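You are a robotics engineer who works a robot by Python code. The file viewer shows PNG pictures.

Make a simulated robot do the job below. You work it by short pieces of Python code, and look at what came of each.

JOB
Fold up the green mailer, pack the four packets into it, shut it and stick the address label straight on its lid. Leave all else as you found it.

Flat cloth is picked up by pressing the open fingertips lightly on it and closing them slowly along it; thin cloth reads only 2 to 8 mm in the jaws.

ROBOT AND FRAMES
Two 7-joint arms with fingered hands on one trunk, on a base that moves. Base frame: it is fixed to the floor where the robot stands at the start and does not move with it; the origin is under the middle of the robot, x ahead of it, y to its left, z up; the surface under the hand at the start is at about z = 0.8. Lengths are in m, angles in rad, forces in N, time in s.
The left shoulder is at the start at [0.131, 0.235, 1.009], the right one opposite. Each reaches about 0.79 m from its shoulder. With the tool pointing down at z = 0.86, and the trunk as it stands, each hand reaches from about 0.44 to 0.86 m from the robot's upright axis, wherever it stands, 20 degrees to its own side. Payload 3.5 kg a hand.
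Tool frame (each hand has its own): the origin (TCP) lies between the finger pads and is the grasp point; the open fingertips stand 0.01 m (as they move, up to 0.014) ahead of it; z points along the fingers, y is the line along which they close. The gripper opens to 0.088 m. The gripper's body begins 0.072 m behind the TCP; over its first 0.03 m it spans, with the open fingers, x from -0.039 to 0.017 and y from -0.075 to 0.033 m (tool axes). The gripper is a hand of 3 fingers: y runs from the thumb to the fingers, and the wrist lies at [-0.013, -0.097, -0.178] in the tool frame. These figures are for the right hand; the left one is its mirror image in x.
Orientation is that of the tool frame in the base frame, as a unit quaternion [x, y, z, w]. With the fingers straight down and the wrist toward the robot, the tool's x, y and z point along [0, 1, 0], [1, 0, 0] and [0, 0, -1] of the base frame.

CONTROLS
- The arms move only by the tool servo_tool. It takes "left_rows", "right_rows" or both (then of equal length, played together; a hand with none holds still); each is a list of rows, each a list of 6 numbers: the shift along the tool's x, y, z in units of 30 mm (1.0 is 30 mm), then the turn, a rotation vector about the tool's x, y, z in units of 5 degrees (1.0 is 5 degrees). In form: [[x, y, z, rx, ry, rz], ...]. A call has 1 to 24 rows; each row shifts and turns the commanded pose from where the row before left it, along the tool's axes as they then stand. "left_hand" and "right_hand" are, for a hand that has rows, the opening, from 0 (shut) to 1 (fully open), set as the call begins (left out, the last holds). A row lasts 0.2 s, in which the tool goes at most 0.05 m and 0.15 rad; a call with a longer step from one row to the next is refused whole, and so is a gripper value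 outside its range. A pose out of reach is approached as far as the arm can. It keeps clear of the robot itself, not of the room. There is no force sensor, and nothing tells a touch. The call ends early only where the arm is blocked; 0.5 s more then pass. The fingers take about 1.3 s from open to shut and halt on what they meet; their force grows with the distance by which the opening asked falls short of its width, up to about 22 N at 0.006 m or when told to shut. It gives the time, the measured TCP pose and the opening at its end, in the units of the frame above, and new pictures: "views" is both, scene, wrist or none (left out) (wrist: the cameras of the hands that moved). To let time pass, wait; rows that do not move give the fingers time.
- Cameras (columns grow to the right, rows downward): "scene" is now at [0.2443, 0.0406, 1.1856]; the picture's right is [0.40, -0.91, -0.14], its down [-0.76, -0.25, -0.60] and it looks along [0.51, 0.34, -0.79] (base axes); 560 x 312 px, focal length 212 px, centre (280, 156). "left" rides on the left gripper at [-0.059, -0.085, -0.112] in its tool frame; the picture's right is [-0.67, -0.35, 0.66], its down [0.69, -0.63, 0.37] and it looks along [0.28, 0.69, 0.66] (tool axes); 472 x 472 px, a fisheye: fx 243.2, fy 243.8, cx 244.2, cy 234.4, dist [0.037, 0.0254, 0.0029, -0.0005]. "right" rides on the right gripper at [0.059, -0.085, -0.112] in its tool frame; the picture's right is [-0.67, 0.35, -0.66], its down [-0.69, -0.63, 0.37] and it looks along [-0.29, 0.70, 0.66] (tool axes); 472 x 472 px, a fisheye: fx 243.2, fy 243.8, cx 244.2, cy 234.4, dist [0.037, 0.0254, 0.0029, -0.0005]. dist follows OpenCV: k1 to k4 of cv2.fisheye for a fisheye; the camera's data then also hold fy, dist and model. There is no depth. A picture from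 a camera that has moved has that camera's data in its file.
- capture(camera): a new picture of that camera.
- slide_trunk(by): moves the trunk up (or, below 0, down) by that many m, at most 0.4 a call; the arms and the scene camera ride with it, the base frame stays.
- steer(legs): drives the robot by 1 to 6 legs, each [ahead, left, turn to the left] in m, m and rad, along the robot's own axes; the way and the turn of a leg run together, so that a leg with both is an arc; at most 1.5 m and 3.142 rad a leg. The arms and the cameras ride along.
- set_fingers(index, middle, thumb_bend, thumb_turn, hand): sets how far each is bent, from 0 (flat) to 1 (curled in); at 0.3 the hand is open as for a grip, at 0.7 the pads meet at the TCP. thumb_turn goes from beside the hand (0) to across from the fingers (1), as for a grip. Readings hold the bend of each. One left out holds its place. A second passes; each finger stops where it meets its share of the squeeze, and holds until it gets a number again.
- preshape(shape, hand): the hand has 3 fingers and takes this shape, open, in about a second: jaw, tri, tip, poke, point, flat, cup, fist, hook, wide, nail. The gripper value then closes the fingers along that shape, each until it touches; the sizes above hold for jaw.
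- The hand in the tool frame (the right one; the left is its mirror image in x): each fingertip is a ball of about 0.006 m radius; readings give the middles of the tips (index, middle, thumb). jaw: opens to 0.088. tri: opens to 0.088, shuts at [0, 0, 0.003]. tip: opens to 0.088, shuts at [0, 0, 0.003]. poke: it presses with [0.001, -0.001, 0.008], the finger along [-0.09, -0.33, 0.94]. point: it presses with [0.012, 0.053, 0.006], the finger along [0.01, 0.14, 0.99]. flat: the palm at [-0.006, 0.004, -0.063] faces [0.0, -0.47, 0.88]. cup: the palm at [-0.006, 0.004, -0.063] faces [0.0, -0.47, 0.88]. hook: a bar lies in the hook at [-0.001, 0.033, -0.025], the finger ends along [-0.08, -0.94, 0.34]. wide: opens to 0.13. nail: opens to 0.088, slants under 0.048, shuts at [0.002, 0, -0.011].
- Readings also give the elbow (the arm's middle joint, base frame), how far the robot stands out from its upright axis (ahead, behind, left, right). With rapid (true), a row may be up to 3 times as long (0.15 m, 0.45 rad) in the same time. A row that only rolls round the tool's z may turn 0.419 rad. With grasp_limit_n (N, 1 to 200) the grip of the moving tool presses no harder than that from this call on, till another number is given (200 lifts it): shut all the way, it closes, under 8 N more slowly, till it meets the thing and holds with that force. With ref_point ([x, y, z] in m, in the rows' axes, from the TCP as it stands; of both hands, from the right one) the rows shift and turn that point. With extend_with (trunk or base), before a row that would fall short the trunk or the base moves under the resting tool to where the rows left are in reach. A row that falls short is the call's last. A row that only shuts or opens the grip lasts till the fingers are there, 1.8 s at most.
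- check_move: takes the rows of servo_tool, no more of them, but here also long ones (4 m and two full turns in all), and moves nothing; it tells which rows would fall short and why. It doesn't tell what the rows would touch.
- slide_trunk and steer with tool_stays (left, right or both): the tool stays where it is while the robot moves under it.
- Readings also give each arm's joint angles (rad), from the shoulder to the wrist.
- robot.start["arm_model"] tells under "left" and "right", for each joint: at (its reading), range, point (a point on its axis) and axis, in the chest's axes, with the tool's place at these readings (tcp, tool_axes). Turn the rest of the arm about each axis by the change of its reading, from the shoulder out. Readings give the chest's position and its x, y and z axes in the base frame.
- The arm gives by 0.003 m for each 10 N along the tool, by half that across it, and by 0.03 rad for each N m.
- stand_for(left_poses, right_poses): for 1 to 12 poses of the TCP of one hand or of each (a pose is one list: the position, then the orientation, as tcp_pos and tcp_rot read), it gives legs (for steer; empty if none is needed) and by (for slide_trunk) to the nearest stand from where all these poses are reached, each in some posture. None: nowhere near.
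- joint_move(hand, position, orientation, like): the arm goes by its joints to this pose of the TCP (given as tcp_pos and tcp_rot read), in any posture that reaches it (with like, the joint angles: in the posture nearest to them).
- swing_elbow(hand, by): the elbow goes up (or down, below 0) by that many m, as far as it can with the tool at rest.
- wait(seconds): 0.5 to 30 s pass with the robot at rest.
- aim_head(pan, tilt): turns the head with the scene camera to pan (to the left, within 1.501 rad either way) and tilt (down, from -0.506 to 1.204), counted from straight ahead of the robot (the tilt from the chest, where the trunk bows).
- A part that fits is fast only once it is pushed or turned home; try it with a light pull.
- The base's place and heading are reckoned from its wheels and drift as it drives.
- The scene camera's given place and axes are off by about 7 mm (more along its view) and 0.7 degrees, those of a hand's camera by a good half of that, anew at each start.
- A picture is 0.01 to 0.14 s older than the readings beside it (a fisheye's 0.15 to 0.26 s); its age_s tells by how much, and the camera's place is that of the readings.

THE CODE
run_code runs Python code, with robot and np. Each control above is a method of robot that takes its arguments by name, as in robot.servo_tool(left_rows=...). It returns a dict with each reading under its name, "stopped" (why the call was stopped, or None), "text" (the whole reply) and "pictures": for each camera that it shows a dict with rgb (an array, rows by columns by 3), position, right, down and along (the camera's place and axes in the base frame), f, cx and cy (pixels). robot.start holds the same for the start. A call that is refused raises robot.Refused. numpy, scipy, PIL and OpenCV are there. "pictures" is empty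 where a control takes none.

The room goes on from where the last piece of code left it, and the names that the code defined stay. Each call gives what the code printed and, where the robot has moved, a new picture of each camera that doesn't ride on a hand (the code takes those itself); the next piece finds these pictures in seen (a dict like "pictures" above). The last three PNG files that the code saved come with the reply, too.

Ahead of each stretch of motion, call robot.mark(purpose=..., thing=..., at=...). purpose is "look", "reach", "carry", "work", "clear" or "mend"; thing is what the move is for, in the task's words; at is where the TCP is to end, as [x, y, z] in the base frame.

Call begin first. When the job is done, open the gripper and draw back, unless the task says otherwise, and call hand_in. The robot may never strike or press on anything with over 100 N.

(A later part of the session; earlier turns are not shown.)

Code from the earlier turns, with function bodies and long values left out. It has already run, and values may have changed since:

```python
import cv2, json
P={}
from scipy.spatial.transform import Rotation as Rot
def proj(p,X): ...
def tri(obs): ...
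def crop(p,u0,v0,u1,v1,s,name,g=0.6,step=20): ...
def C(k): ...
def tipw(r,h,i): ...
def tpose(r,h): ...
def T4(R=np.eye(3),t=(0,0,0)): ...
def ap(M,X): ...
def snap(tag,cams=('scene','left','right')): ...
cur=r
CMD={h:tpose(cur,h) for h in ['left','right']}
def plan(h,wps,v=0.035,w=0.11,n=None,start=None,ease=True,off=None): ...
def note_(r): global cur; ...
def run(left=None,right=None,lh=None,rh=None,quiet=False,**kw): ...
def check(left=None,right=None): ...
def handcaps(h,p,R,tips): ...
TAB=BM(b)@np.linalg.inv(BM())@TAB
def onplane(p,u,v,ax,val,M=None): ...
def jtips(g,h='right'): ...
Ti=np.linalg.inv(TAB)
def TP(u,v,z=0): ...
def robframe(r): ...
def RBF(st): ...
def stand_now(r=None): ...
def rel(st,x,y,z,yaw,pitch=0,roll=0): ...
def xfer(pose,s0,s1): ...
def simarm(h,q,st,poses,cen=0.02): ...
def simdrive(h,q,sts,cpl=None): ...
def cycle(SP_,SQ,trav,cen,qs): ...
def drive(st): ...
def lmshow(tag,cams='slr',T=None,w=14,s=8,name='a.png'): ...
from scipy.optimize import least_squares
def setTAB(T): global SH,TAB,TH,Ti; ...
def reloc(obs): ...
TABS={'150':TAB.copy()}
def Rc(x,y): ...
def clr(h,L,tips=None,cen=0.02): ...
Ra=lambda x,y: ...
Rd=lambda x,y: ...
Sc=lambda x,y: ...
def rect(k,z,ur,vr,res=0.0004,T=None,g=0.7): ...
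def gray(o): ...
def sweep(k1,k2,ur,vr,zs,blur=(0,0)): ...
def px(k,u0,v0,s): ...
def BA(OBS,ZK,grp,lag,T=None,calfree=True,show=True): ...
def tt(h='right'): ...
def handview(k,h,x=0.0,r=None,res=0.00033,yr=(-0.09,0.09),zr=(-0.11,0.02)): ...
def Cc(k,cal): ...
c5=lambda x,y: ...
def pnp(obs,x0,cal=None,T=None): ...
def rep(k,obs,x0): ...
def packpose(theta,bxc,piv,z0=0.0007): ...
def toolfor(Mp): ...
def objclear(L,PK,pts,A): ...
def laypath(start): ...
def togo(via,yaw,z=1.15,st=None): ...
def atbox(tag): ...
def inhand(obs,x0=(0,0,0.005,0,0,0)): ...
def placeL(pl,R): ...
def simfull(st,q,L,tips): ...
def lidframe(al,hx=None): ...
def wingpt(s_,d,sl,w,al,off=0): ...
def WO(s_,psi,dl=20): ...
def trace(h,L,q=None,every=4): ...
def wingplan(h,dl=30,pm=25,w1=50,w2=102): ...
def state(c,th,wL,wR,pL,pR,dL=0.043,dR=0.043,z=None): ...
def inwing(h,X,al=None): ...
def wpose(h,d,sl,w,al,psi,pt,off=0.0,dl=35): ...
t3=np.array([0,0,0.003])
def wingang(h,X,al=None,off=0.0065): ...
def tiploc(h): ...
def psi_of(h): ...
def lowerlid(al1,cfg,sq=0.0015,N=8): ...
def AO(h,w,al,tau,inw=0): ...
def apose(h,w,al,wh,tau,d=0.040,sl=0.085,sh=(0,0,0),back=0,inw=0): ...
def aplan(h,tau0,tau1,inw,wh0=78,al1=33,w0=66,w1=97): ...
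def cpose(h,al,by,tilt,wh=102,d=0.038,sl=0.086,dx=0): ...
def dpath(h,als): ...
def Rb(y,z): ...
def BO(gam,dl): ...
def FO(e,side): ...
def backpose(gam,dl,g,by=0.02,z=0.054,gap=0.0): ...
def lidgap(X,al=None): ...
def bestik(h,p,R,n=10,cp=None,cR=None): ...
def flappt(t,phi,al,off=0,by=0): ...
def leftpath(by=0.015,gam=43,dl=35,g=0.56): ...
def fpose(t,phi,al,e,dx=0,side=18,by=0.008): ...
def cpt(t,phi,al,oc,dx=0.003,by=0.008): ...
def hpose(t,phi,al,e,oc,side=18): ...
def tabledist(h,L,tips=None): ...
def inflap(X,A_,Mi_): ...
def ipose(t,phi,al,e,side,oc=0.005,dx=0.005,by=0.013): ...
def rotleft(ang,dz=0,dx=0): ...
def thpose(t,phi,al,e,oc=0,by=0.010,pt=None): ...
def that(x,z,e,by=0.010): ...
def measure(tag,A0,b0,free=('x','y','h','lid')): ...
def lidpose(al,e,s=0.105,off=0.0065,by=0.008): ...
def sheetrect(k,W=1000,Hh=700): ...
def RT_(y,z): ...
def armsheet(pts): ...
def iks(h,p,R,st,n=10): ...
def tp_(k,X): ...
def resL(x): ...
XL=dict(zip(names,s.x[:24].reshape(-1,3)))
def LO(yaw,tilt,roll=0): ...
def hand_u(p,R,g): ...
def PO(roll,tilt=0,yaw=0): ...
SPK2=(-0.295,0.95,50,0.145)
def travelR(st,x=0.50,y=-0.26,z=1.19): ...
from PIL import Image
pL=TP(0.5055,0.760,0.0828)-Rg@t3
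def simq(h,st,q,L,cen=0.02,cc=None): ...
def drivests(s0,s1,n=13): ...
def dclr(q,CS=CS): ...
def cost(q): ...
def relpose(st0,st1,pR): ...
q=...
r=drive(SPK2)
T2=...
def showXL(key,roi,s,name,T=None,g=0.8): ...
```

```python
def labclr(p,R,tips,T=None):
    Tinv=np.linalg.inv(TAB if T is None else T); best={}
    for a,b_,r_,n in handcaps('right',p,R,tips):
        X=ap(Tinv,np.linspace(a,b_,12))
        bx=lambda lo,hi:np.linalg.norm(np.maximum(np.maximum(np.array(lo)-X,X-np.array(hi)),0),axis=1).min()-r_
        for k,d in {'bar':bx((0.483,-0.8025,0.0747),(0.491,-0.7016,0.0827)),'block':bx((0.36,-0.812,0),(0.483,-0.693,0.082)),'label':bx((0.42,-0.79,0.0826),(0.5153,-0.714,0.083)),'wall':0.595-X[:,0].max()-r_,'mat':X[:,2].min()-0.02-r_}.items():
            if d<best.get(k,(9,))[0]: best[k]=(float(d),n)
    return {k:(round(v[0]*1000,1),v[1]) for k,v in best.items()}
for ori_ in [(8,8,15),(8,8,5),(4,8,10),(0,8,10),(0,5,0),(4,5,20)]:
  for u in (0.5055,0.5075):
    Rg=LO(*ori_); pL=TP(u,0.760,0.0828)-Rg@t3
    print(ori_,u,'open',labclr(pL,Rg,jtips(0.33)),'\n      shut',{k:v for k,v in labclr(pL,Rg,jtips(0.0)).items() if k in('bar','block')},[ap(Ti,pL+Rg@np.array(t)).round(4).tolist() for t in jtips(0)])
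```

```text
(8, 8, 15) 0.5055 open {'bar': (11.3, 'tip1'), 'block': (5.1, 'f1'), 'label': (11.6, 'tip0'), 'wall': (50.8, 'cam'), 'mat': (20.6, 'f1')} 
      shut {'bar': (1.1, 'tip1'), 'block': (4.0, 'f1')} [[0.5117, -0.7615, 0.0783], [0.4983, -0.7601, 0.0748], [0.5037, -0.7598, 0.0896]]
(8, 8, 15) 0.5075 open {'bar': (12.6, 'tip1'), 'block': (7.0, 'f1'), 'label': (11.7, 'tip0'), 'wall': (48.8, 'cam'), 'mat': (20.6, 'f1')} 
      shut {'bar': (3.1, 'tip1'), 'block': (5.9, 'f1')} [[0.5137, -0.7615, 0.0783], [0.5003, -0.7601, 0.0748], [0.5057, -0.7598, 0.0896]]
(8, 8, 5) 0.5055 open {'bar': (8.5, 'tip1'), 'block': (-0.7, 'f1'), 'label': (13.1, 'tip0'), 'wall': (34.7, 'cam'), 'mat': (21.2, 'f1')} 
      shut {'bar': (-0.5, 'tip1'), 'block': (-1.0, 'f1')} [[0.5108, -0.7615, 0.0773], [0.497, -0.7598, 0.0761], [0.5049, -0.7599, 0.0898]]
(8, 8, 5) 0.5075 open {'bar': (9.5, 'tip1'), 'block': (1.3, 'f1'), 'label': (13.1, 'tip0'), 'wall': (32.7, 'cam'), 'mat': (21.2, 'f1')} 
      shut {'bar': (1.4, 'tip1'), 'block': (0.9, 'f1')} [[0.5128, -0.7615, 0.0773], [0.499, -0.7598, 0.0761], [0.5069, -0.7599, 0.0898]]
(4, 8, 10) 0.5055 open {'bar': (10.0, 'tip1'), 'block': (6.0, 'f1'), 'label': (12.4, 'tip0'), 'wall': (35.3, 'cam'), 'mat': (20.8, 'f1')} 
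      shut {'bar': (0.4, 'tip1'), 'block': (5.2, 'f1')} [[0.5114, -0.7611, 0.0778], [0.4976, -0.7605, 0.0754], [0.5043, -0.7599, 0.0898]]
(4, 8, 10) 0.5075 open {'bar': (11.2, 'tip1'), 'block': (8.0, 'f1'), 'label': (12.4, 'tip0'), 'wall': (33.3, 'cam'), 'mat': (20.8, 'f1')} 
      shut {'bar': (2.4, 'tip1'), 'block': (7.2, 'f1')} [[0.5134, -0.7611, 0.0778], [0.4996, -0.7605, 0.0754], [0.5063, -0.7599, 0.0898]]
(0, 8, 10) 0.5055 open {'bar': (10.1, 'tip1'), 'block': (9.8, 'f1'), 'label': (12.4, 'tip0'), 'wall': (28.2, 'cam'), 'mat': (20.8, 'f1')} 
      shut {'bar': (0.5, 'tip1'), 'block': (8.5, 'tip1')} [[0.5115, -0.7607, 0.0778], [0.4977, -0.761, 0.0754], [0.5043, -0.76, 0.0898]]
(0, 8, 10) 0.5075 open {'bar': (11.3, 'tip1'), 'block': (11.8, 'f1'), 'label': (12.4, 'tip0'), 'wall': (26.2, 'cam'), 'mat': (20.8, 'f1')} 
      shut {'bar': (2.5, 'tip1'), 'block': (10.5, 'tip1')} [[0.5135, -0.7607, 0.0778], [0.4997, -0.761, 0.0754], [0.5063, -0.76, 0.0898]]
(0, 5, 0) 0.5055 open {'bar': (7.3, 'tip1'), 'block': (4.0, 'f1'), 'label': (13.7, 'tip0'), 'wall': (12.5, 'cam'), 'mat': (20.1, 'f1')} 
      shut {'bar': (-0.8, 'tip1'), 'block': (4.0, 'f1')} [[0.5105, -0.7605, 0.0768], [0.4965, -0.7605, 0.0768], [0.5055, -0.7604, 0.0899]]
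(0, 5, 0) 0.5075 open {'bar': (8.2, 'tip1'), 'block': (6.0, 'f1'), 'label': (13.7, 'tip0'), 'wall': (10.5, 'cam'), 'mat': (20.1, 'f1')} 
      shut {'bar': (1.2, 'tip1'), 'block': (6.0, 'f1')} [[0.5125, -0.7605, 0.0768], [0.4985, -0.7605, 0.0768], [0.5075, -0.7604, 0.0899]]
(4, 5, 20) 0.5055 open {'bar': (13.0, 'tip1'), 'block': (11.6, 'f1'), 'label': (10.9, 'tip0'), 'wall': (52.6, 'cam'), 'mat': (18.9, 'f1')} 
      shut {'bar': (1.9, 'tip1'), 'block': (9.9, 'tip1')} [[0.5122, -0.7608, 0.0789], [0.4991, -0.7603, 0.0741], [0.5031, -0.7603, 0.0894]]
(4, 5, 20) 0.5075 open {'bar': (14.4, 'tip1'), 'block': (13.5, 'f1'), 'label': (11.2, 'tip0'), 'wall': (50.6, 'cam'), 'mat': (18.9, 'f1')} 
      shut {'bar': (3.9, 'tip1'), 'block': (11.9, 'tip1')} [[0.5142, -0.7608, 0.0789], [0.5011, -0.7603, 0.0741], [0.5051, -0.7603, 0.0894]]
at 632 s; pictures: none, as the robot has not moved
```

```python
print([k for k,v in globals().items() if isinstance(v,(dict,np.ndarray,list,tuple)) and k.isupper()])
Rg=LO(6,6,17); pL=TP(0.5068,0.760,0.0828)-Rg@t3; print(labclr(pL,Rg,jtips(0.33)),labclr(pL,Rg,jtips(0)))
pre=pL-Rg[:,2]*0.062
Ld=plan('right',[(pre+[0,0,0.07]-Rg[:,2]*0.012,Rg),(pre+[0,0,0.004],Rg)],v=0.035,w=0.12)
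Lin=plan('right',[(pL,Rg)],v=0.015,start=Ld[-1])
print(len(Ld)); clr('right',Ld+Lin,jtips(0.33)); check(right=Ld+Lin)
crop(C('r207'),310,320,400,472,7,'a.png',g=0.5,step=10);
print([np.round(ap(Ti,onplane(C('r207'),u,v,0.802+z)),3).tolist() for u,v in [(353,350),(353,412),(350,462)] for z in (0.025,)])
```

```text
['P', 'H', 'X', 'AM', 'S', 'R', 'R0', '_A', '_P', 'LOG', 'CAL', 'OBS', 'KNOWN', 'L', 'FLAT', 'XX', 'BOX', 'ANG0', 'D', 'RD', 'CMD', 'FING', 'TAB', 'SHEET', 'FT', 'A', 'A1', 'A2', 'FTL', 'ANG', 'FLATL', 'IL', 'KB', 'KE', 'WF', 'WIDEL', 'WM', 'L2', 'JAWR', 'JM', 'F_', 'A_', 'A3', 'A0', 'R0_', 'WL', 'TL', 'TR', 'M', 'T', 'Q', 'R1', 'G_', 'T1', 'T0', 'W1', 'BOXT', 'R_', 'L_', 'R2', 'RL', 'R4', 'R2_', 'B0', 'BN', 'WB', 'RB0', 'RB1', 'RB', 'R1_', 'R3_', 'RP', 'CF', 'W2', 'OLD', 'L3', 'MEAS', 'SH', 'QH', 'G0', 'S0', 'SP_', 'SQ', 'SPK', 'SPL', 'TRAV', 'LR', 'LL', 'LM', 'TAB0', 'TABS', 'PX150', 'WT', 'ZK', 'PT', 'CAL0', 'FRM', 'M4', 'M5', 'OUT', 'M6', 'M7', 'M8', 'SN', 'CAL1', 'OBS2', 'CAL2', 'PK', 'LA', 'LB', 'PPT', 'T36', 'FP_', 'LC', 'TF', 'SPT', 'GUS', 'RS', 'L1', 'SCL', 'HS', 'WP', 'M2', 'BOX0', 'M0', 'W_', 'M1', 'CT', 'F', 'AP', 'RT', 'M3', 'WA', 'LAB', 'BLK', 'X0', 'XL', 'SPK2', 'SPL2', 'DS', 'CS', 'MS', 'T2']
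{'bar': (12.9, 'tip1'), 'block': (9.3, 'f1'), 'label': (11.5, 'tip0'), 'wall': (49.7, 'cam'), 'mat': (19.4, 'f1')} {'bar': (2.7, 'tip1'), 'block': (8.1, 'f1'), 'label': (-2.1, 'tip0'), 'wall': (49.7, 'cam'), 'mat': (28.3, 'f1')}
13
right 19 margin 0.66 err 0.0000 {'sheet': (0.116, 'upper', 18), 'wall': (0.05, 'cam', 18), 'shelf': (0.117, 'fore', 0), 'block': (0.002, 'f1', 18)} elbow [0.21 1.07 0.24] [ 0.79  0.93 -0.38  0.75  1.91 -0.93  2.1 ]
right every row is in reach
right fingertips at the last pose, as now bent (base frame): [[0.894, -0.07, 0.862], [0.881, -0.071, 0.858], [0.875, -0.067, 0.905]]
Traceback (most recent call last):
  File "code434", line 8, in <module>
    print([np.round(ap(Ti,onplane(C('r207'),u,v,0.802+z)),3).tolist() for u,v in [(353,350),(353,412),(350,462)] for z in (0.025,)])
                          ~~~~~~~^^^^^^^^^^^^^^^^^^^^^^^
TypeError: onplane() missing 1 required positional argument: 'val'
at 632 s; pictures: scene, a.png
```

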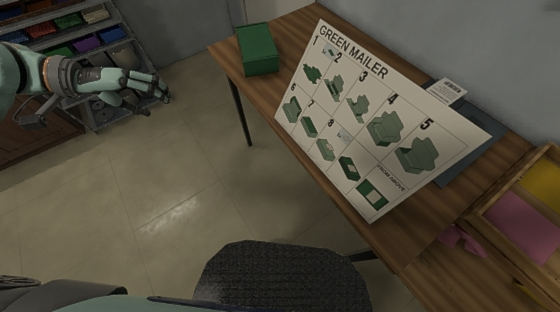

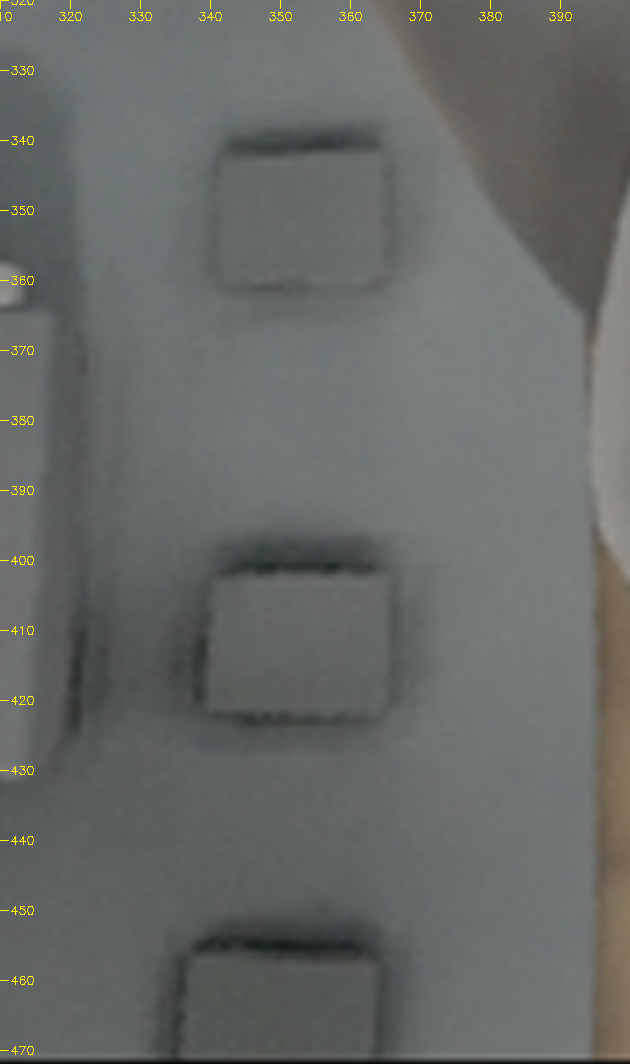

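```python
for k in ['RS','ZK','PK','LAB','BLK']:
    print(k,globals()[k] if not isinstance(globals()[k],np.ndarray) else globals()[k].round(3))
X,res=tri([(C('r207'),353,351),(C('s207'),478,124)]); print(ap(Ti,X).round(3),res)
crop(C('s207'),455,95,515,150,14,'a.png',g=0.5,step=10);
```

```text
RS [[-0.332  0.932 -0.148]
 [ 0.851  0.364  0.379]
 [ 0.407  0.    -0.914]]
ZK {'tabBL': 0.0, 'tabFL': 0.0}
PK [[-0.989  0.005  0.148 -0.003]
 [-0.146  0.141 -0.979 -0.008]
 [-0.026 -0.99  -0.139  0.028]
 [ 0.     0.     0.     1.   ]]
LAB [[0.417 0.711 0.082]
 [0.417 0.789 0.082]
 [0.516 0.789 0.085]
 [0.516 0.711 0.085]]
BLK [[0.364 0.693 0.081]
 [0.364 0.812 0.081]
 [0.485 0.812 0.081]
 [0.485 0.693 0.081]
 [0.485 0.812 0.003]
 [0.364 0.812 0.003]]
[ 0.512 -0.873  0.022] [array([ 1.4, -0.1]), array([-0.8, -0.5])]
at 632 s; pictures: a.png
```

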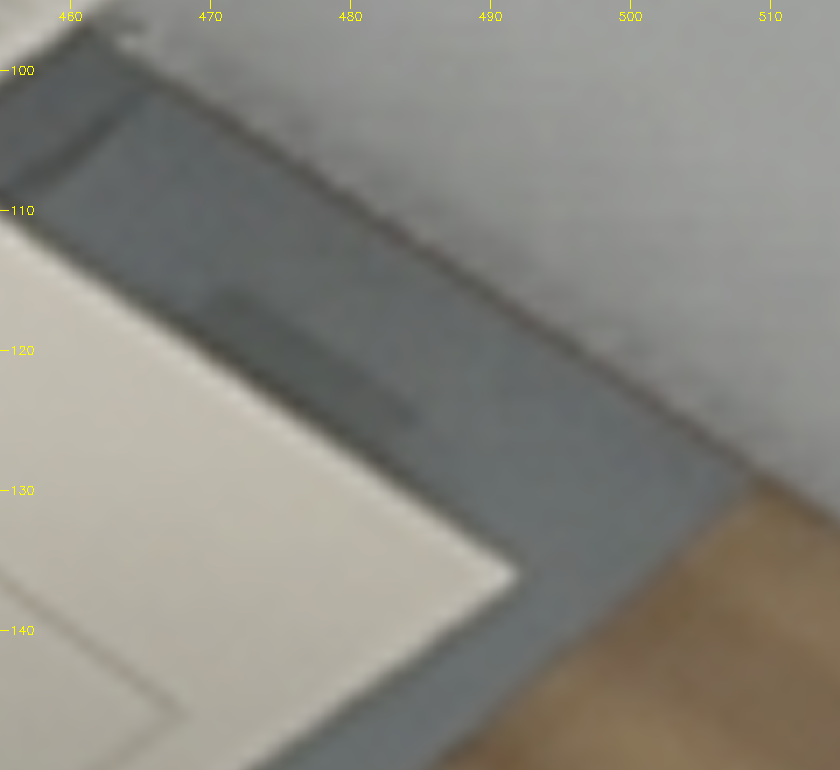

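```python
robot.mark(purpose='reach',thing='address label',at=[float(x) for x in pL])
r=run(right=Ld+[Ld[-1]],rh=0.33,quiet=True); snap('208')
p,R=tpose(cur,'right'); print(ap(Ti,p).round(4),(p-CMD['right'][0]).round(4),cur['right_joint angles'],cur['right_gripper_width'],cur['right_fingertips'])
showXL('r208',(60,150,330,460),4,'a.png'); Image.fromarray(np.hstack([P['l208']['rgb'],P['r208']['rgb']])).save('b.png')
```

```text
[ 0.5018 -0.826   0.0943] [ 0.0021 -0.0013  0.0007] [0.66, 1.21, -0.632, 1.002, 2.251, -0.771, 2.03] 0.0291 [[0.0054, 0.0197, 0.0029], [-0.0091, 0.021, 0.0032], [-0.0001, -0.022, 0.0037]]
EL 160.0 301.9; ER 201.1 273.2; NL 220.0 373.9; NR 275.5 363.7; BOR 230.7 293.6; BIR 237.1 301.6; BOL 170.2 324.1; BC 247.3 299.7;
at 636 s; pictures: scene, a.png, b.png
```

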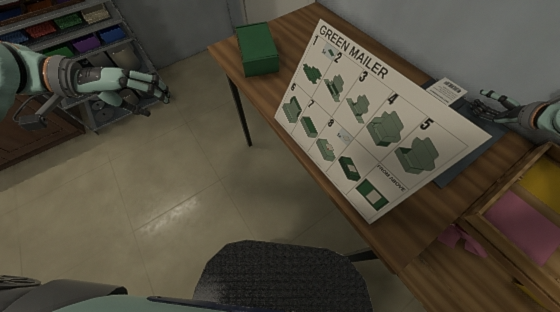

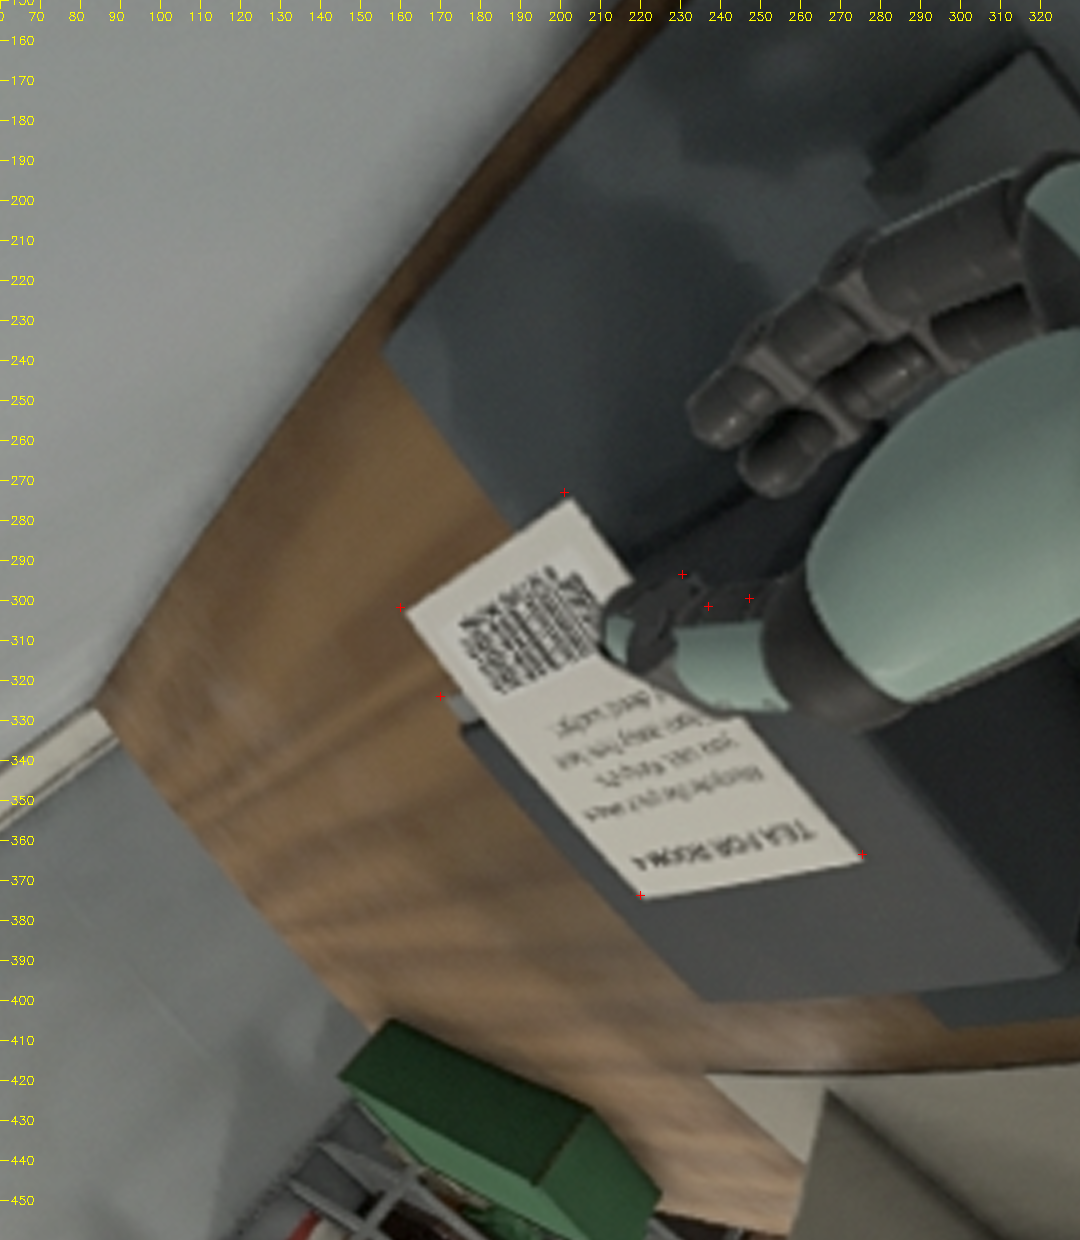

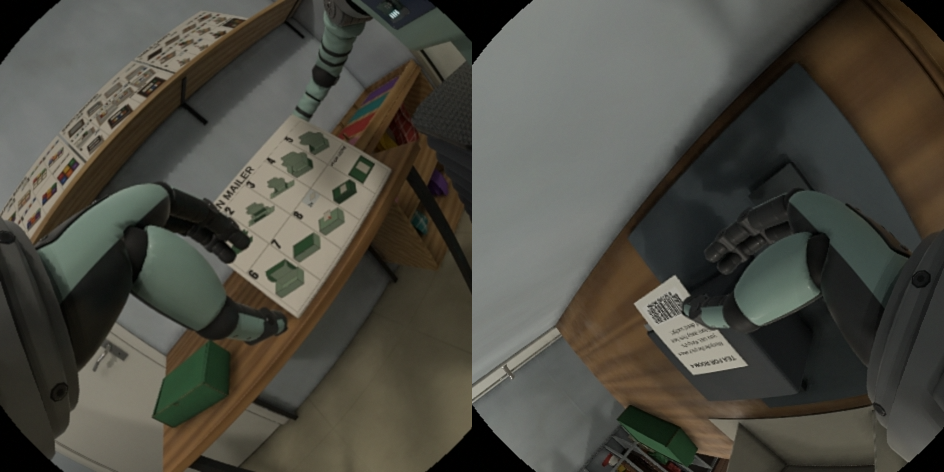

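```python
obs={'r207':dict(EL=(263.4,342.7),ER=(306.9,343.8),NL=(257.3,396.8),NR=(303.2,401.4)),'r208':dict(EL=(161.2,303.0),ER=(202.8,274.3),NL=(220.7,374.9),NR=(276.3,364.7))}
for n in ['EL','ER','NL','NR']:
    X,res=tri([(C(k),*obs[k][n]) for k in obs]); print(n,ap(Ti,X).round(4),(ap(Ti,X)-XL[n]).round(4),res)
for ks in (['r208'],['r207','r208']):
    f=lambda x:np.concatenate([proj(C(k),ap(TAB,XL[n]+x))-obs[k][n] for k in ks for n in obs[k]])
    s=least_squares(f,[0,0,0.],x_scale=.001); print(ks,(s.x*1000).round(1),s.fun.round(1))
print(np.round(stand_now(),3),cur['chest position'],cur['t'])
q=robot.capture(camera='right'); print(q['right_tcp_pos'],cur['right_tcp_pos'],CMD['right'][0].round(4))
for i,t in enumerate(cur['right_fingertips']): print(proj(C('r208'),tipw(cur,'right',i)).round(1),end=' ')
```

```text
EL [ 0.514  -0.7143  0.0824] [-0.0012 -0.     -0.0001] [array([0.1, 0.2]), array([-0.4, -0.2])]
ER [ 0.5141 -0.7924  0.084 ] [-0.0012 -0.0023  0.0015] [array([0.1, 0.1]), array([-0.3, -0.1])]
NL [ 0.419  -0.7162  0.0847] [-0.0005 -0.0021  0.0014] [array([ 0. , -0.1]), array([0.1, 0.1])]
NR [ 0.4195 -0.7925  0.084 ] [-0.0008 -0.0014  0.001 ] [array([-0.1, -0.3]), array([0.6, 0.3])]
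['r208'] [-1.5  0.1 -0.3] [-0.1 -0.  -0.4  0.3  0.3 -0.2  0.3 -0.1]
['r207', 'r208'] [-1.1 -1.   0.5] [ 0.5  0.1 -0.6  0.2 -0.5  0.2 -0.3 -0.1 -0.4 -0.2 -0.5 -0.2  0.3 -0.
  0.7  0.1]
[-0.295  0.97  50.122  0.139] [0.1482, -0.4312, 1.1628] 636.1
Traceback (most recent call last):
  File "code437", line 8, in <module>
    q=robot.capture(camera='right'); print(q['right_tcp_pos'],cur['right_tcp_pos'],CMD['right'][0].round(4))
                                           ~^^^^^^^^^^^^^^^^^
KeyError: 'right_tcp_pos'
at 636 s; pictures: none, as the robot has not moved
```

```python
dL=np.array([-0.0012,-0.0008,0.0004]); TL_=TAB@T4(np.eye(3),dL)
pL=ap(TL_,(0.5066,-0.7595,0.0828))-Rg@t3
Lin=plan('right',[(pL,Rg)],v=0.014)
print([labclr(p,R,cur['right_fingertips'],TL_)['label'][0] for p,R in Lin],[labclr(p,R,cur['right_fingertips'],TL_)['block'][0] for p,R in Lin]); check(right=Lin)
robot.mark(purpose='reach',thing='address label',at=[float(x) for x in pL])
r=run(right=Lin+[Lin[-1]],quiet=True); snap('209')
p,R=tpose(cur,'right'); print(ap(Ti,p).round(4),(Ti[:3,:3]@(p-CMD['right'][0])).round(4),cur['right_joint angles'],cur['right_gripper_width'],[ap(np.linalg.inv(TL_),tipw(cur,'right',i)).round(4).tolist() for i in range(3)])
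showXL('r209',(140,190,350,410),5,'a.png',T=TL_); showXL('s209',(415,65,505,125),11,'b.png',T=TL_)
```

```text
[22.4, 12.0, 6.1, 7.7, 9.8, 10.9] [10.6, 11.1, 12.1, 11.6, 9.8, 8.9]
right every row is in reach
right fingertips at the last pose, as now bent (base frame): [[0.891, -0.07, 0.866], [0.878, -0.072, 0.861], [0.874, -0.068, 0.903]]
[ 0.506  -0.7621  0.0826] [ 0.0009  0.0012 -0.0009] [0.836, 1.045, -0.698, 0.808, 2.164, -0.789, 2.047] 0.0291 [[0.5181, -0.7614, 0.0647], [0.5047, -0.7603, 0.0593], [0.5013, -0.7548, 0.1027]]
EL 187.9 294.3; ER 257.0 250.0; NL 262.0 382.5; NR 345.5 366.2; BOR 299.5 276.0; BIR 307.5 286.7; BOL 199.4 322.8; BC 322.8 283.1; 
EL 445.9 77.7; ER 468.4 92.3; NL 425.8 90.5; NR 448.7 106.7; BOR 467.3 98.3; BIR 465.7 99.5; BOL 437.3 78.6; BC 467.6 101.9;
at 638 s; pictures: scene, a.png, b.png
```

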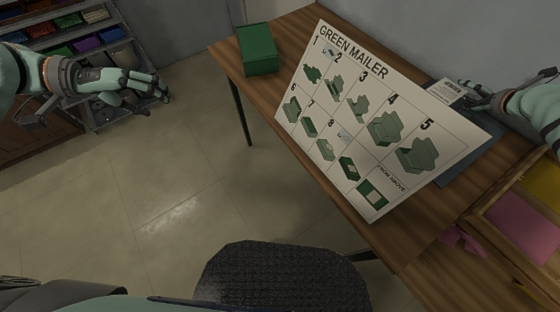

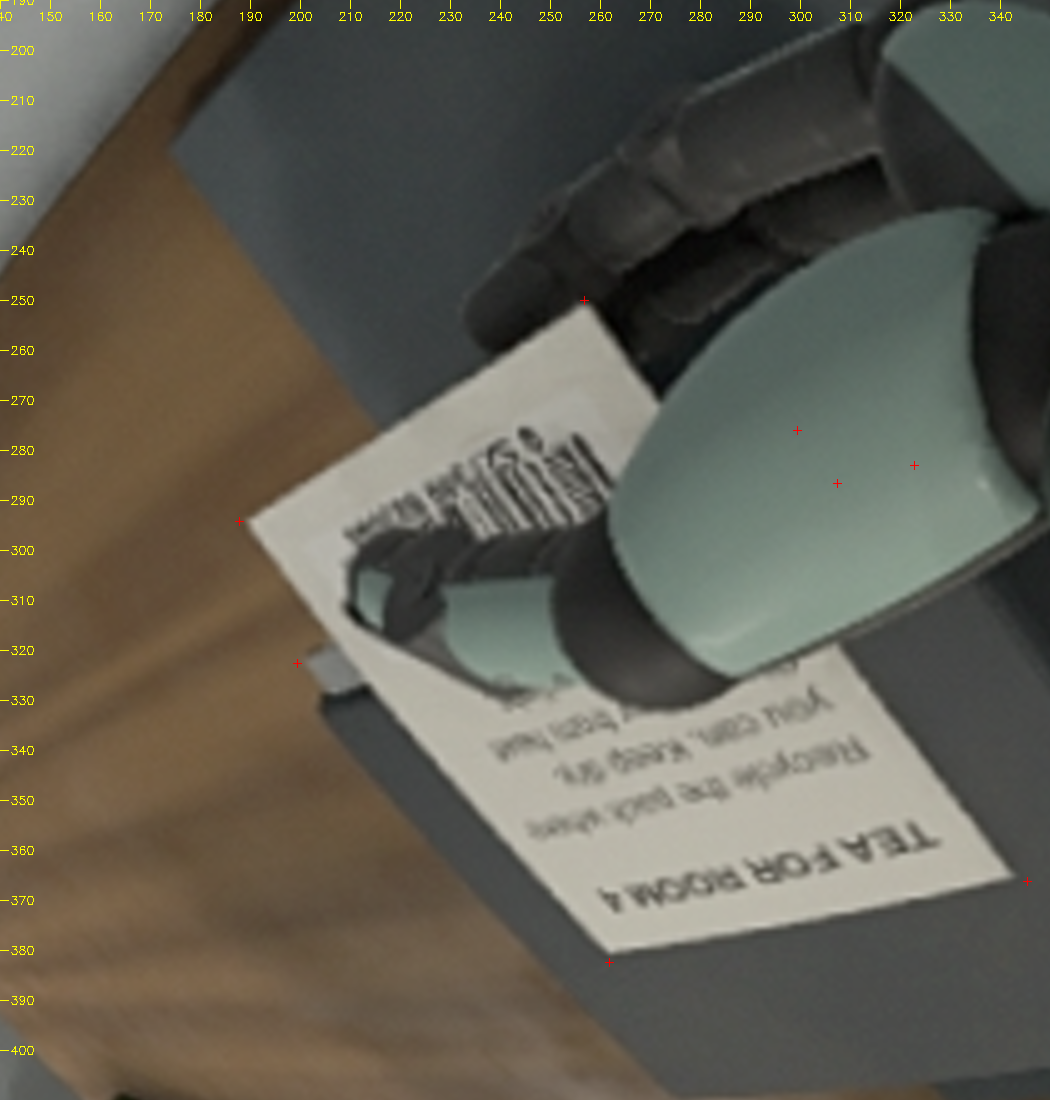

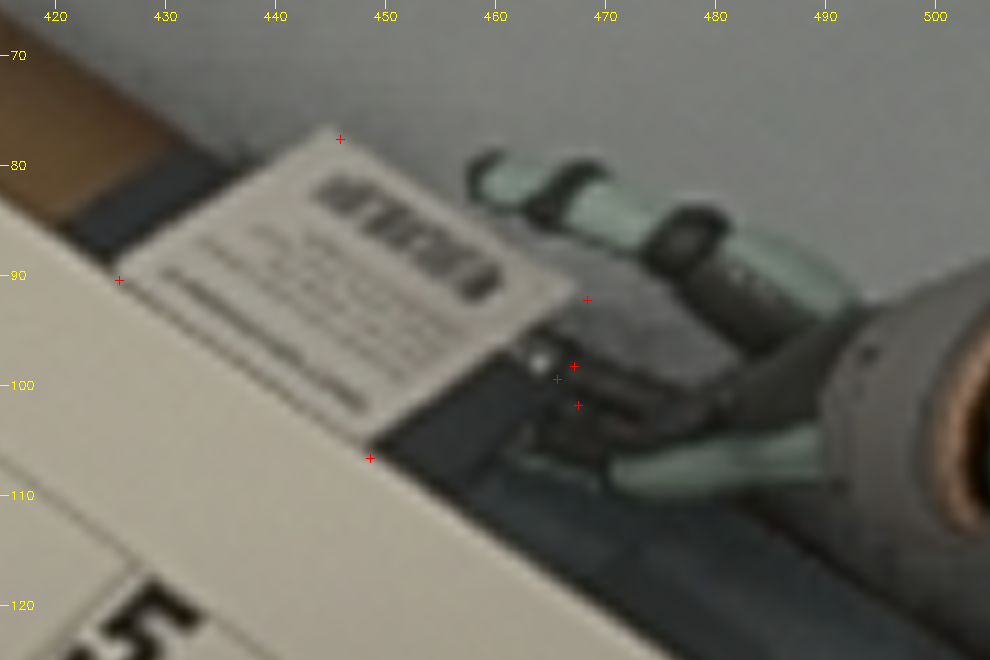

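```python
snap('210')
obs['r209']=dict(EL=(189.2,294.0),ER=(257.2,250.0),NL=(262,380.7),NR=(343,365.3))
for ks in (['r209'],['r208','r209']):
    f=lambda x:np.concatenate([proj(C(k),ap(TAB,XL[n]+x))-obs[k][n] for k in ks for n in obs[k]])
    s=least_squares(f,[0,0,0.],x_scale=.001); print(ks,(s.x*1000).round(1),s.fun.round(1))
    Tl=TAB@T4(np.eye(3),s.x); p,R=tpose(cur,'right'); print([ap(np.linalg.inv(Tl),p+R@np.array(t)).round(4).tolist() for t in jtips(0)],labclr(p,R,jtips(0),Tl))
print(np.abs(P['r210']['rgb'].astype(int)-P['r209']['rgb']).mean(),P['r209'].get('age_s'))
showXL('r210',(140,190,350,410),5,'a.png',T=TL_)
```

```text
['r209'] [-1.7  1.3 -2.1] [-0.2 -0.  -0.4  0.6 -0.2  0.2  0.7 -0.8]
[[0.5145, -0.7615, 0.0801], [0.5011, -0.7606, 0.0761], [0.506, -0.7605, 0.0911]] {'bar': (3.9, 'tip1'), 'block': (9.5, 'f1'), 'label': (-3.7, 'tip0'), 'wall': (48.0, 'cam'), 'mat': (30.0, 'f1')}
['r208', 'r209'] [-1.6  0.9 -1.4] [ 0.4 -0.3 -0.   0.1  0.5 -0.8  0.1 -0.8 -0.7  0.2 -0.6  0.6 -0.3  0.7
  0.9 -0.2]
[[0.5143, -0.7612, 0.0794], [0.501, -0.7602, 0.0753], [0.5058, -0.7601, 0.0904]] {'bar': (3.8, 'tip1'), 'block': (9.3, 'f1'), 'label': (-3.0, 'tip0'), 'wall': (48.1, 'cam'), 'mat': (29.2, 'f1')}
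2.486625311213253 0.218
EL 187.9 294.3; ER 257.0 250.0; NL 262.0 382.5; NR 345.5 366.2; BOR 299.5 276.0; BIR 307.5 286.7; BOL 199.4 322.8; BC 322.8 283.1;
at 638 s; pictures: a.png
```

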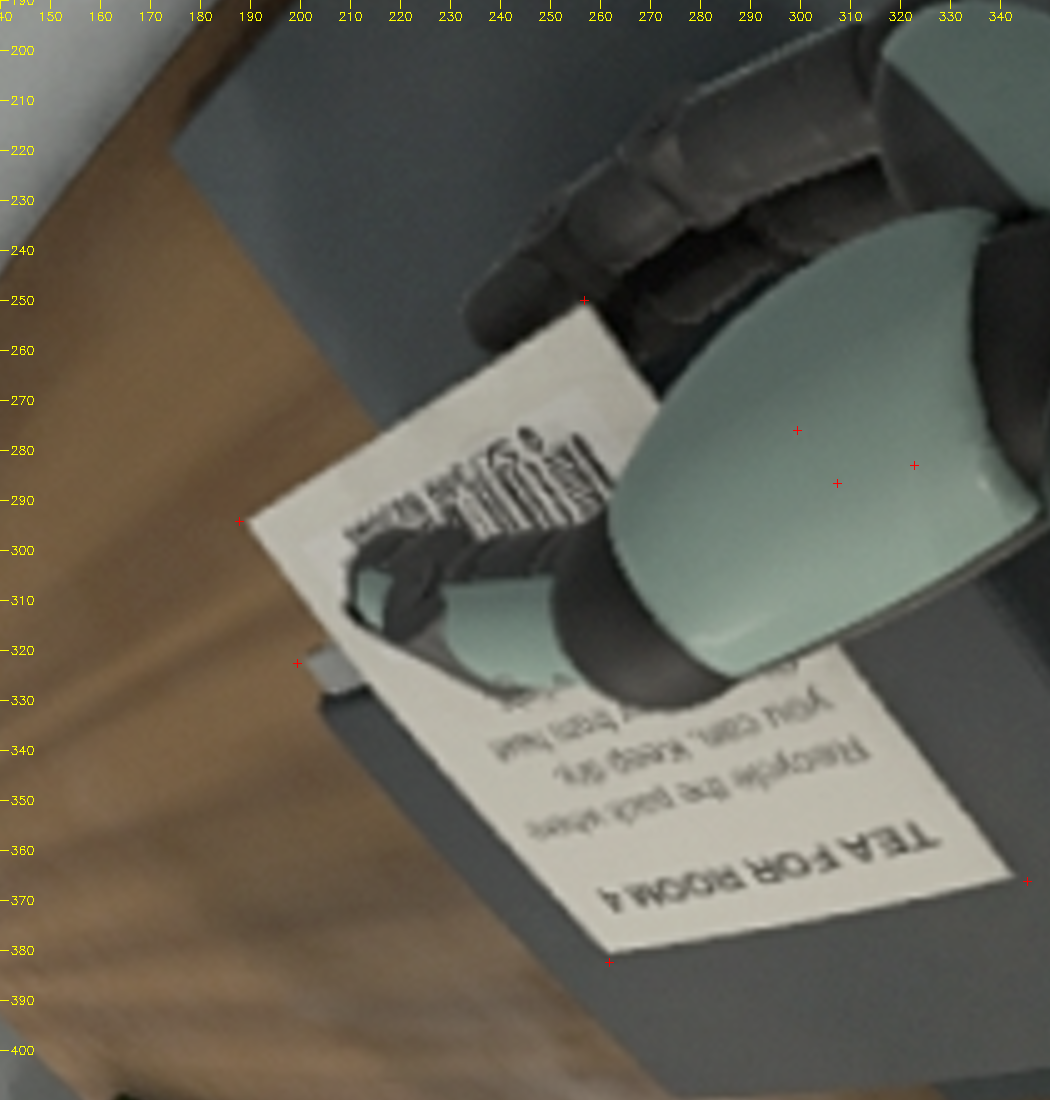

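```python
pL2=CMD['right'][0]+TAB[:3,:3]@np.array([-0.0016,0,0.0005])
robot.mark(purpose='reach',thing='address label',at=[float(x) for x in pL2])
r=run(right=[(pL2,Rg)]*5,rh=0.0,grasp_limit_n=12,quiet=True); snap('211')
p,R=tpose(cur,'right'); print(ap(Ti,p).round(4),(Ti[:3,:3]@(p-CMD['right'][0])).round(4),cur['right_gripper_width'],cur['right_fingertips'],cur['right_bend'])
TL_=TAB@T4(np.eye(3),(-0.0016,0.0009,-0.0014))
showXL('r211',(140,190,350,410),5,'a.png',T=TL_); showXL('s211',(415,65,505,125),11,'b.png',T=TL_)
```

```text
[ 0.505  -0.7642  0.0857] [ 0.0016 -0.0009  0.0017] 0.0 [[0.0046, 0.0064, 0.0042], [-0.0091, 0.0026, 0.0041], [-0.0002, -0.0063, 0.0028]] [0.68, 0.7, 0.7, 1.0]
EL 189.3 293.4; ER 256.8 249.7; NL 262.1 380.1; NR 343.8 363.4; BOR 298.2 275.0; BIR 306.1 285.4; BOL 200.6 321.4; BC 320.9 281.8; 
EL 444.9 77.8; ER 467.3 92.4; NL 424.9 90.7; NR 447.6 106.7; BOR 466.1 98.4; BIR 464.6 99.6; BOL 436.4 78.8; BC 466.4 102.0;
at 639 s; pictures: scene, a.png, b.png
```

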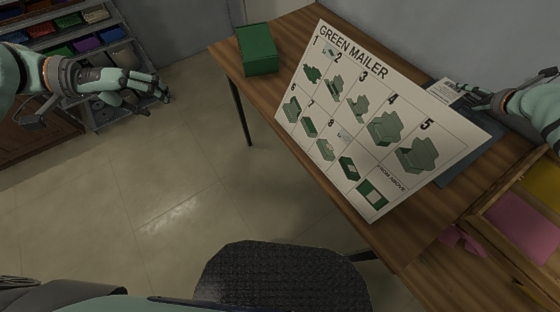

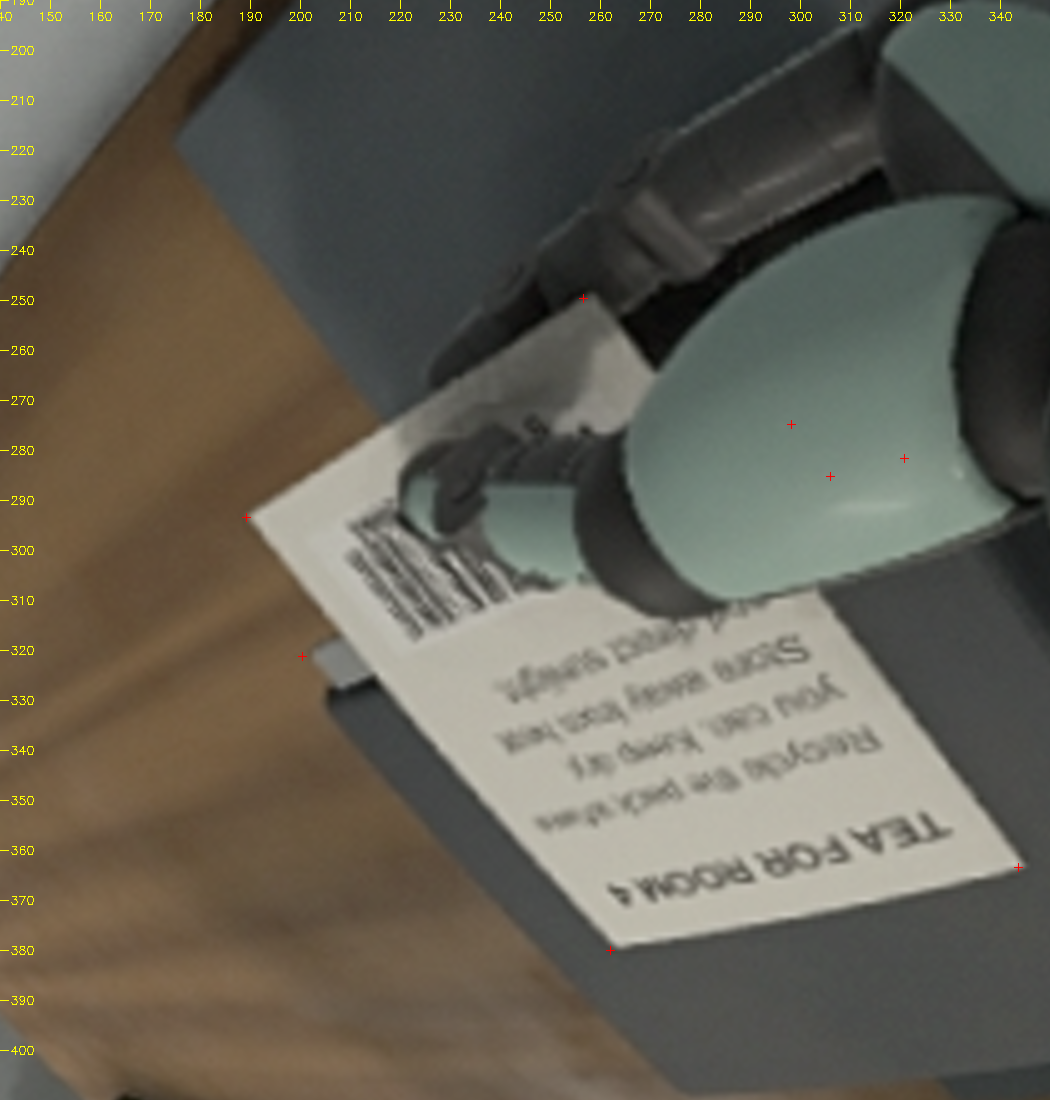

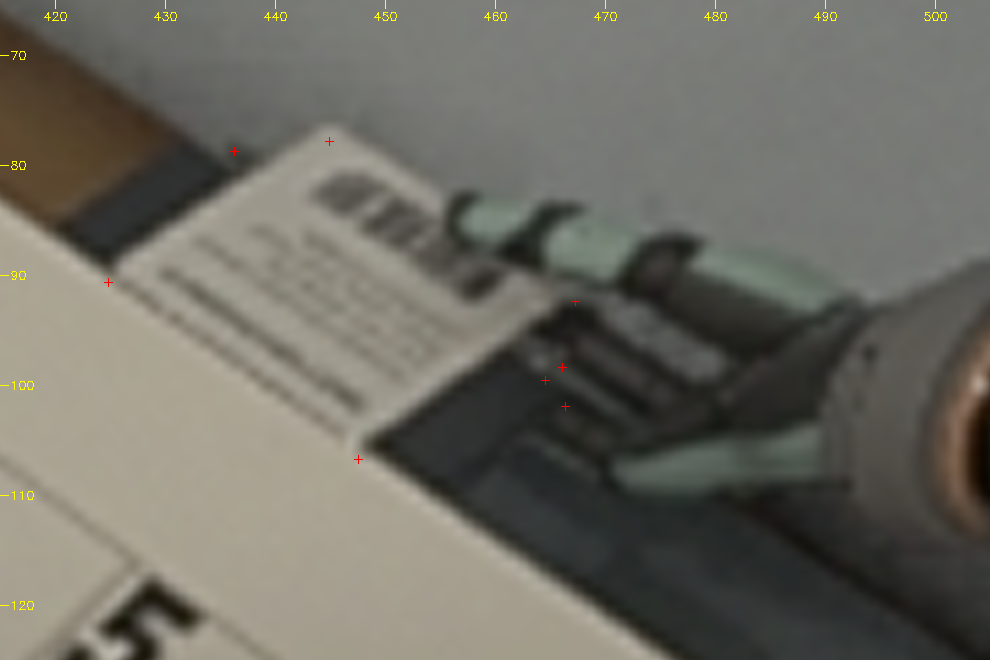

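```python
print(ap(Ti,CMD['right'][0]).round(4))
hp=ap(TL_,(0.4197,-0.752,0.0828)); ax=TAB[:3,:3]@np.array([0,-1.,0])
def rotp(pR,deg,hp=hp,ax=ax):
    Rr=Rot.from_rotvec(ax*np.radians(deg)).as_matrix(); return hp+Rr@(pR[0]-hp),Rr@pR[1]
G0_=CMD['right']; Lp=[rotp(G0_,a) for a in (1.5,4,7,10,12,12)]
print(ap(Ti,Lp[-1][0]).round(4)); check(right=Lp)
robot.mark(purpose='work',thing='address label',at=[float(x) for x in Lp[-1][0]])
r=run(right=Lp,quiet=True); snap('212')
p,R=tpose(cur,'right'); print(ap(Ti,p).round(4),(Ti[:3,:3]@(p-CMD['right'][0])).round(4),cur['right_gripper_width'],cur['right_fingertips'],cur['right_bend'],cur['right_joint angles'])
showXL('r212',(140,190,370,410),5,'a.png',T=TL_); showXL('s212',(415,55,505,125),11,'b.png',T=TL_)
```

```text
[ 0.5035 -0.7633  0.084 ]
[ 0.5011 -0.7633  0.1017]
right every row is in reach
right fingertips at the last pose, as now bent (base frame): [[0.884, -0.068, 0.899], [0.87, -0.07, 0.894], [0.874, -0.07, 0.907]]
[ 0.5027 -0.7631  0.1008] [ 0.0016  0.0002 -0.0009] 0.0 [[0.0047, 0.0056, 0.0026], [-0.0099, 0.003, 0.0041], [-0.0006, -0.0043, 0.002]] [0.7, 0.71, 0.7, 1.0] [0.792, 1.152, -0.806, 1.033, 1.983, -0.478, 2.058]
EL 205.7 281.2; ER 272.4 237.5; NL 261.9 379.7; NR 344.5 363.0; BOR 307.2 263.0; BIR 313.6 273.9; BOL 211.6 311.3; BC 327.5 270.9; 
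EL 444.8 78.0; ER 467.2 92.6; NL 424.8 90.8; NR 447.4 106.9; BOR 466.0 98.6; BIR 464.4 99.8; BOL 436.2 79.0; BC 466.3 102.1;
at 641 s; pictures: scene, a.png, b.png
```

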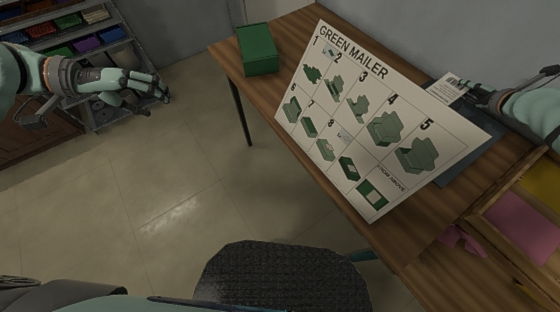

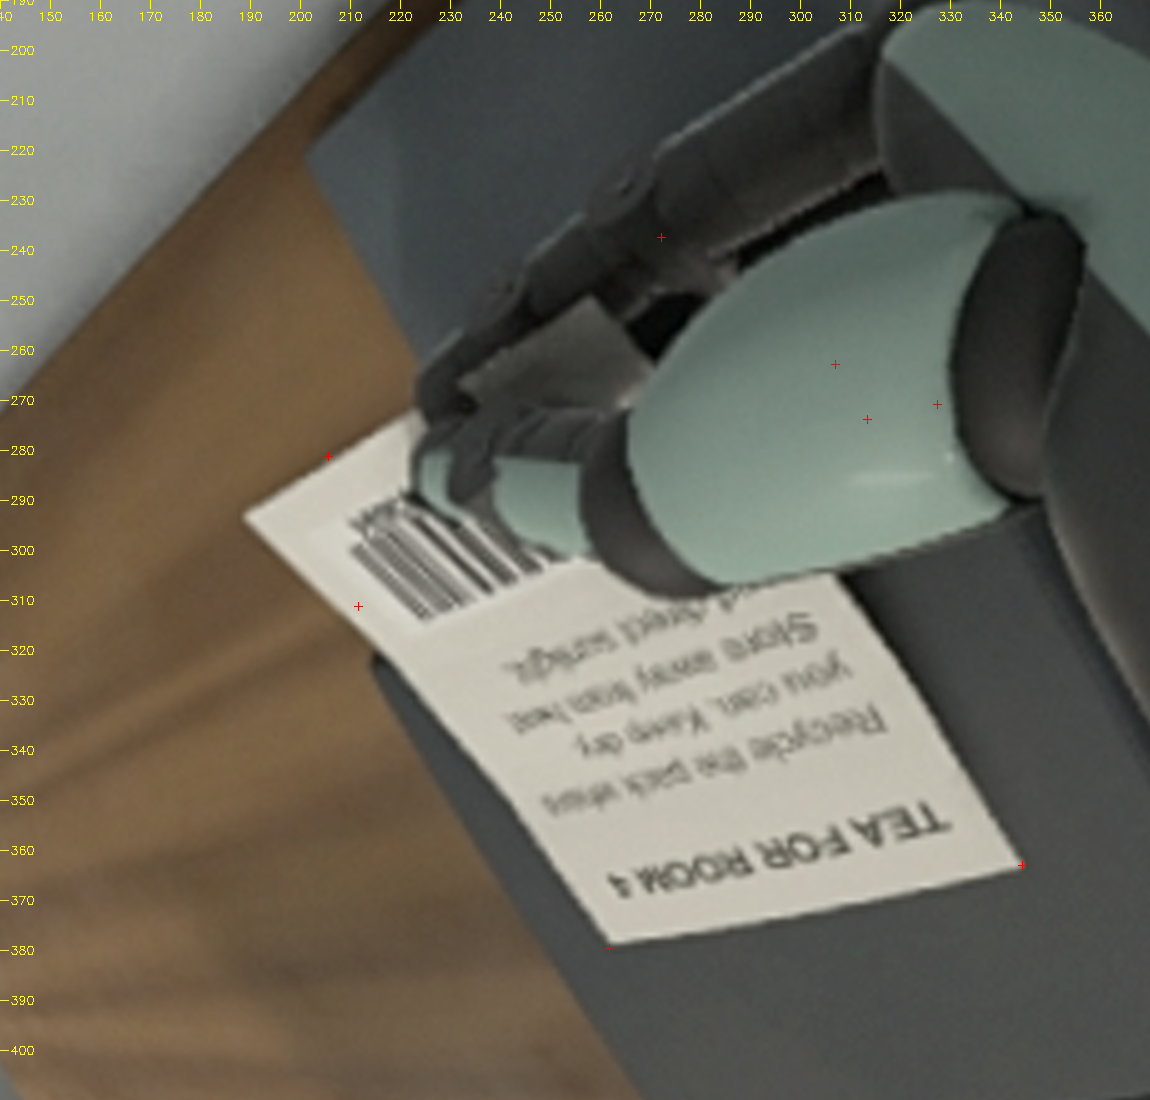

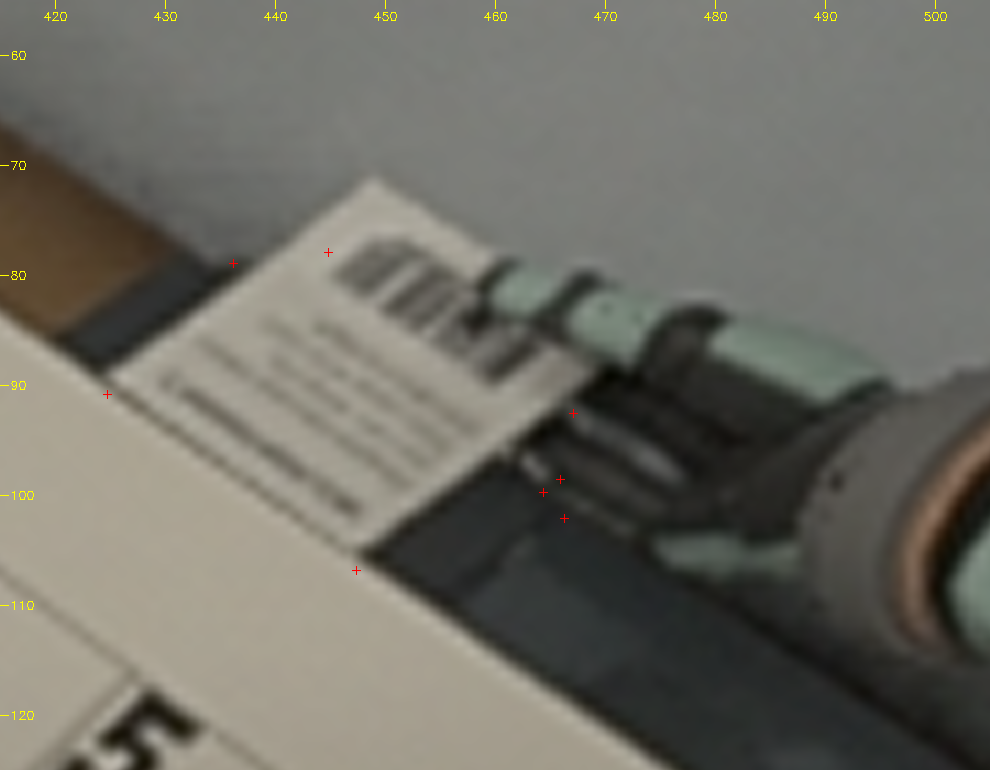

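```python
G1_=CMD['right']; Lp=[(rotp(G0_,a)[0],G1_[1]) for a in (15,19,23,27)]
pe=Lp[-1][0]; Lp+=[(pe+TAB[:3,:3]@np.array([-du,0,dz]),G1_[1]) for du,dz in [(0.003,0.006),(0.006,0.014),(0.008,0.022),(0.008,0.022)]]
print(ap(Ti,Lp[-1][0]).round(4)); check(right=Lp)
robot.mark(purpose='work',thing='address label',at=[float(x) for x in Lp[-1][0]])
r=run(right=Lp,quiet=True); snap('213')
p,R=tpose(cur,'right'); print(ap(Ti,p).round(4),(Ti[:3,:3]@(p-CMD['right'][0])).round(4),cur['right_gripper_width'],cur['right_fingertips'],cur['right_bend'],cur['right_joint angles'])
showXL('r213',(140,190,390,410),4.5,'a.png',T=TL_); showXL('s213',(415,45,505,125),11,'b.png',T=TL_)
```

```text
[ 0.485  -0.7633  0.1445]
right every row is in reach
right fingertips at the last pose, as now bent (base frame): [[0.868, -0.073, 0.942], [0.854, -0.073, 0.937], [0.859, -0.074, 0.948]]
[ 0.4856 -0.7646  0.1428] [ 0.0006 -0.0013 -0.0017] 0.0 [[0.0047, 0.0056, 0.0026], [-0.0092, 0.0034, 0.0036], [0.0008, -0.0039, 0.0032]] [0.7, 0.71, 0.7, 1.0] [0.838, 1.3, -0.902, 1.236, 1.855, -0.443, 2.321]
EL 226.9 251.7; ER 285.7 208.6; NL 276.0 338.4; NR 347.4 312.5; BOR 314.2 227.3; BIR 319.5 235.9; BOL 231.4 278.8; BC 330.5 232.9; 
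EL 444.8 78.0; ER 467.1 92.6; NL 424.7 90.9; NR 447.4 106.9; BOR 465.9 98.6; BIR 464.4 99.8; BOL 436.2 79.0; BC 466.2 102.1;
at 642 s; pictures: scene, a.png, b.png
```

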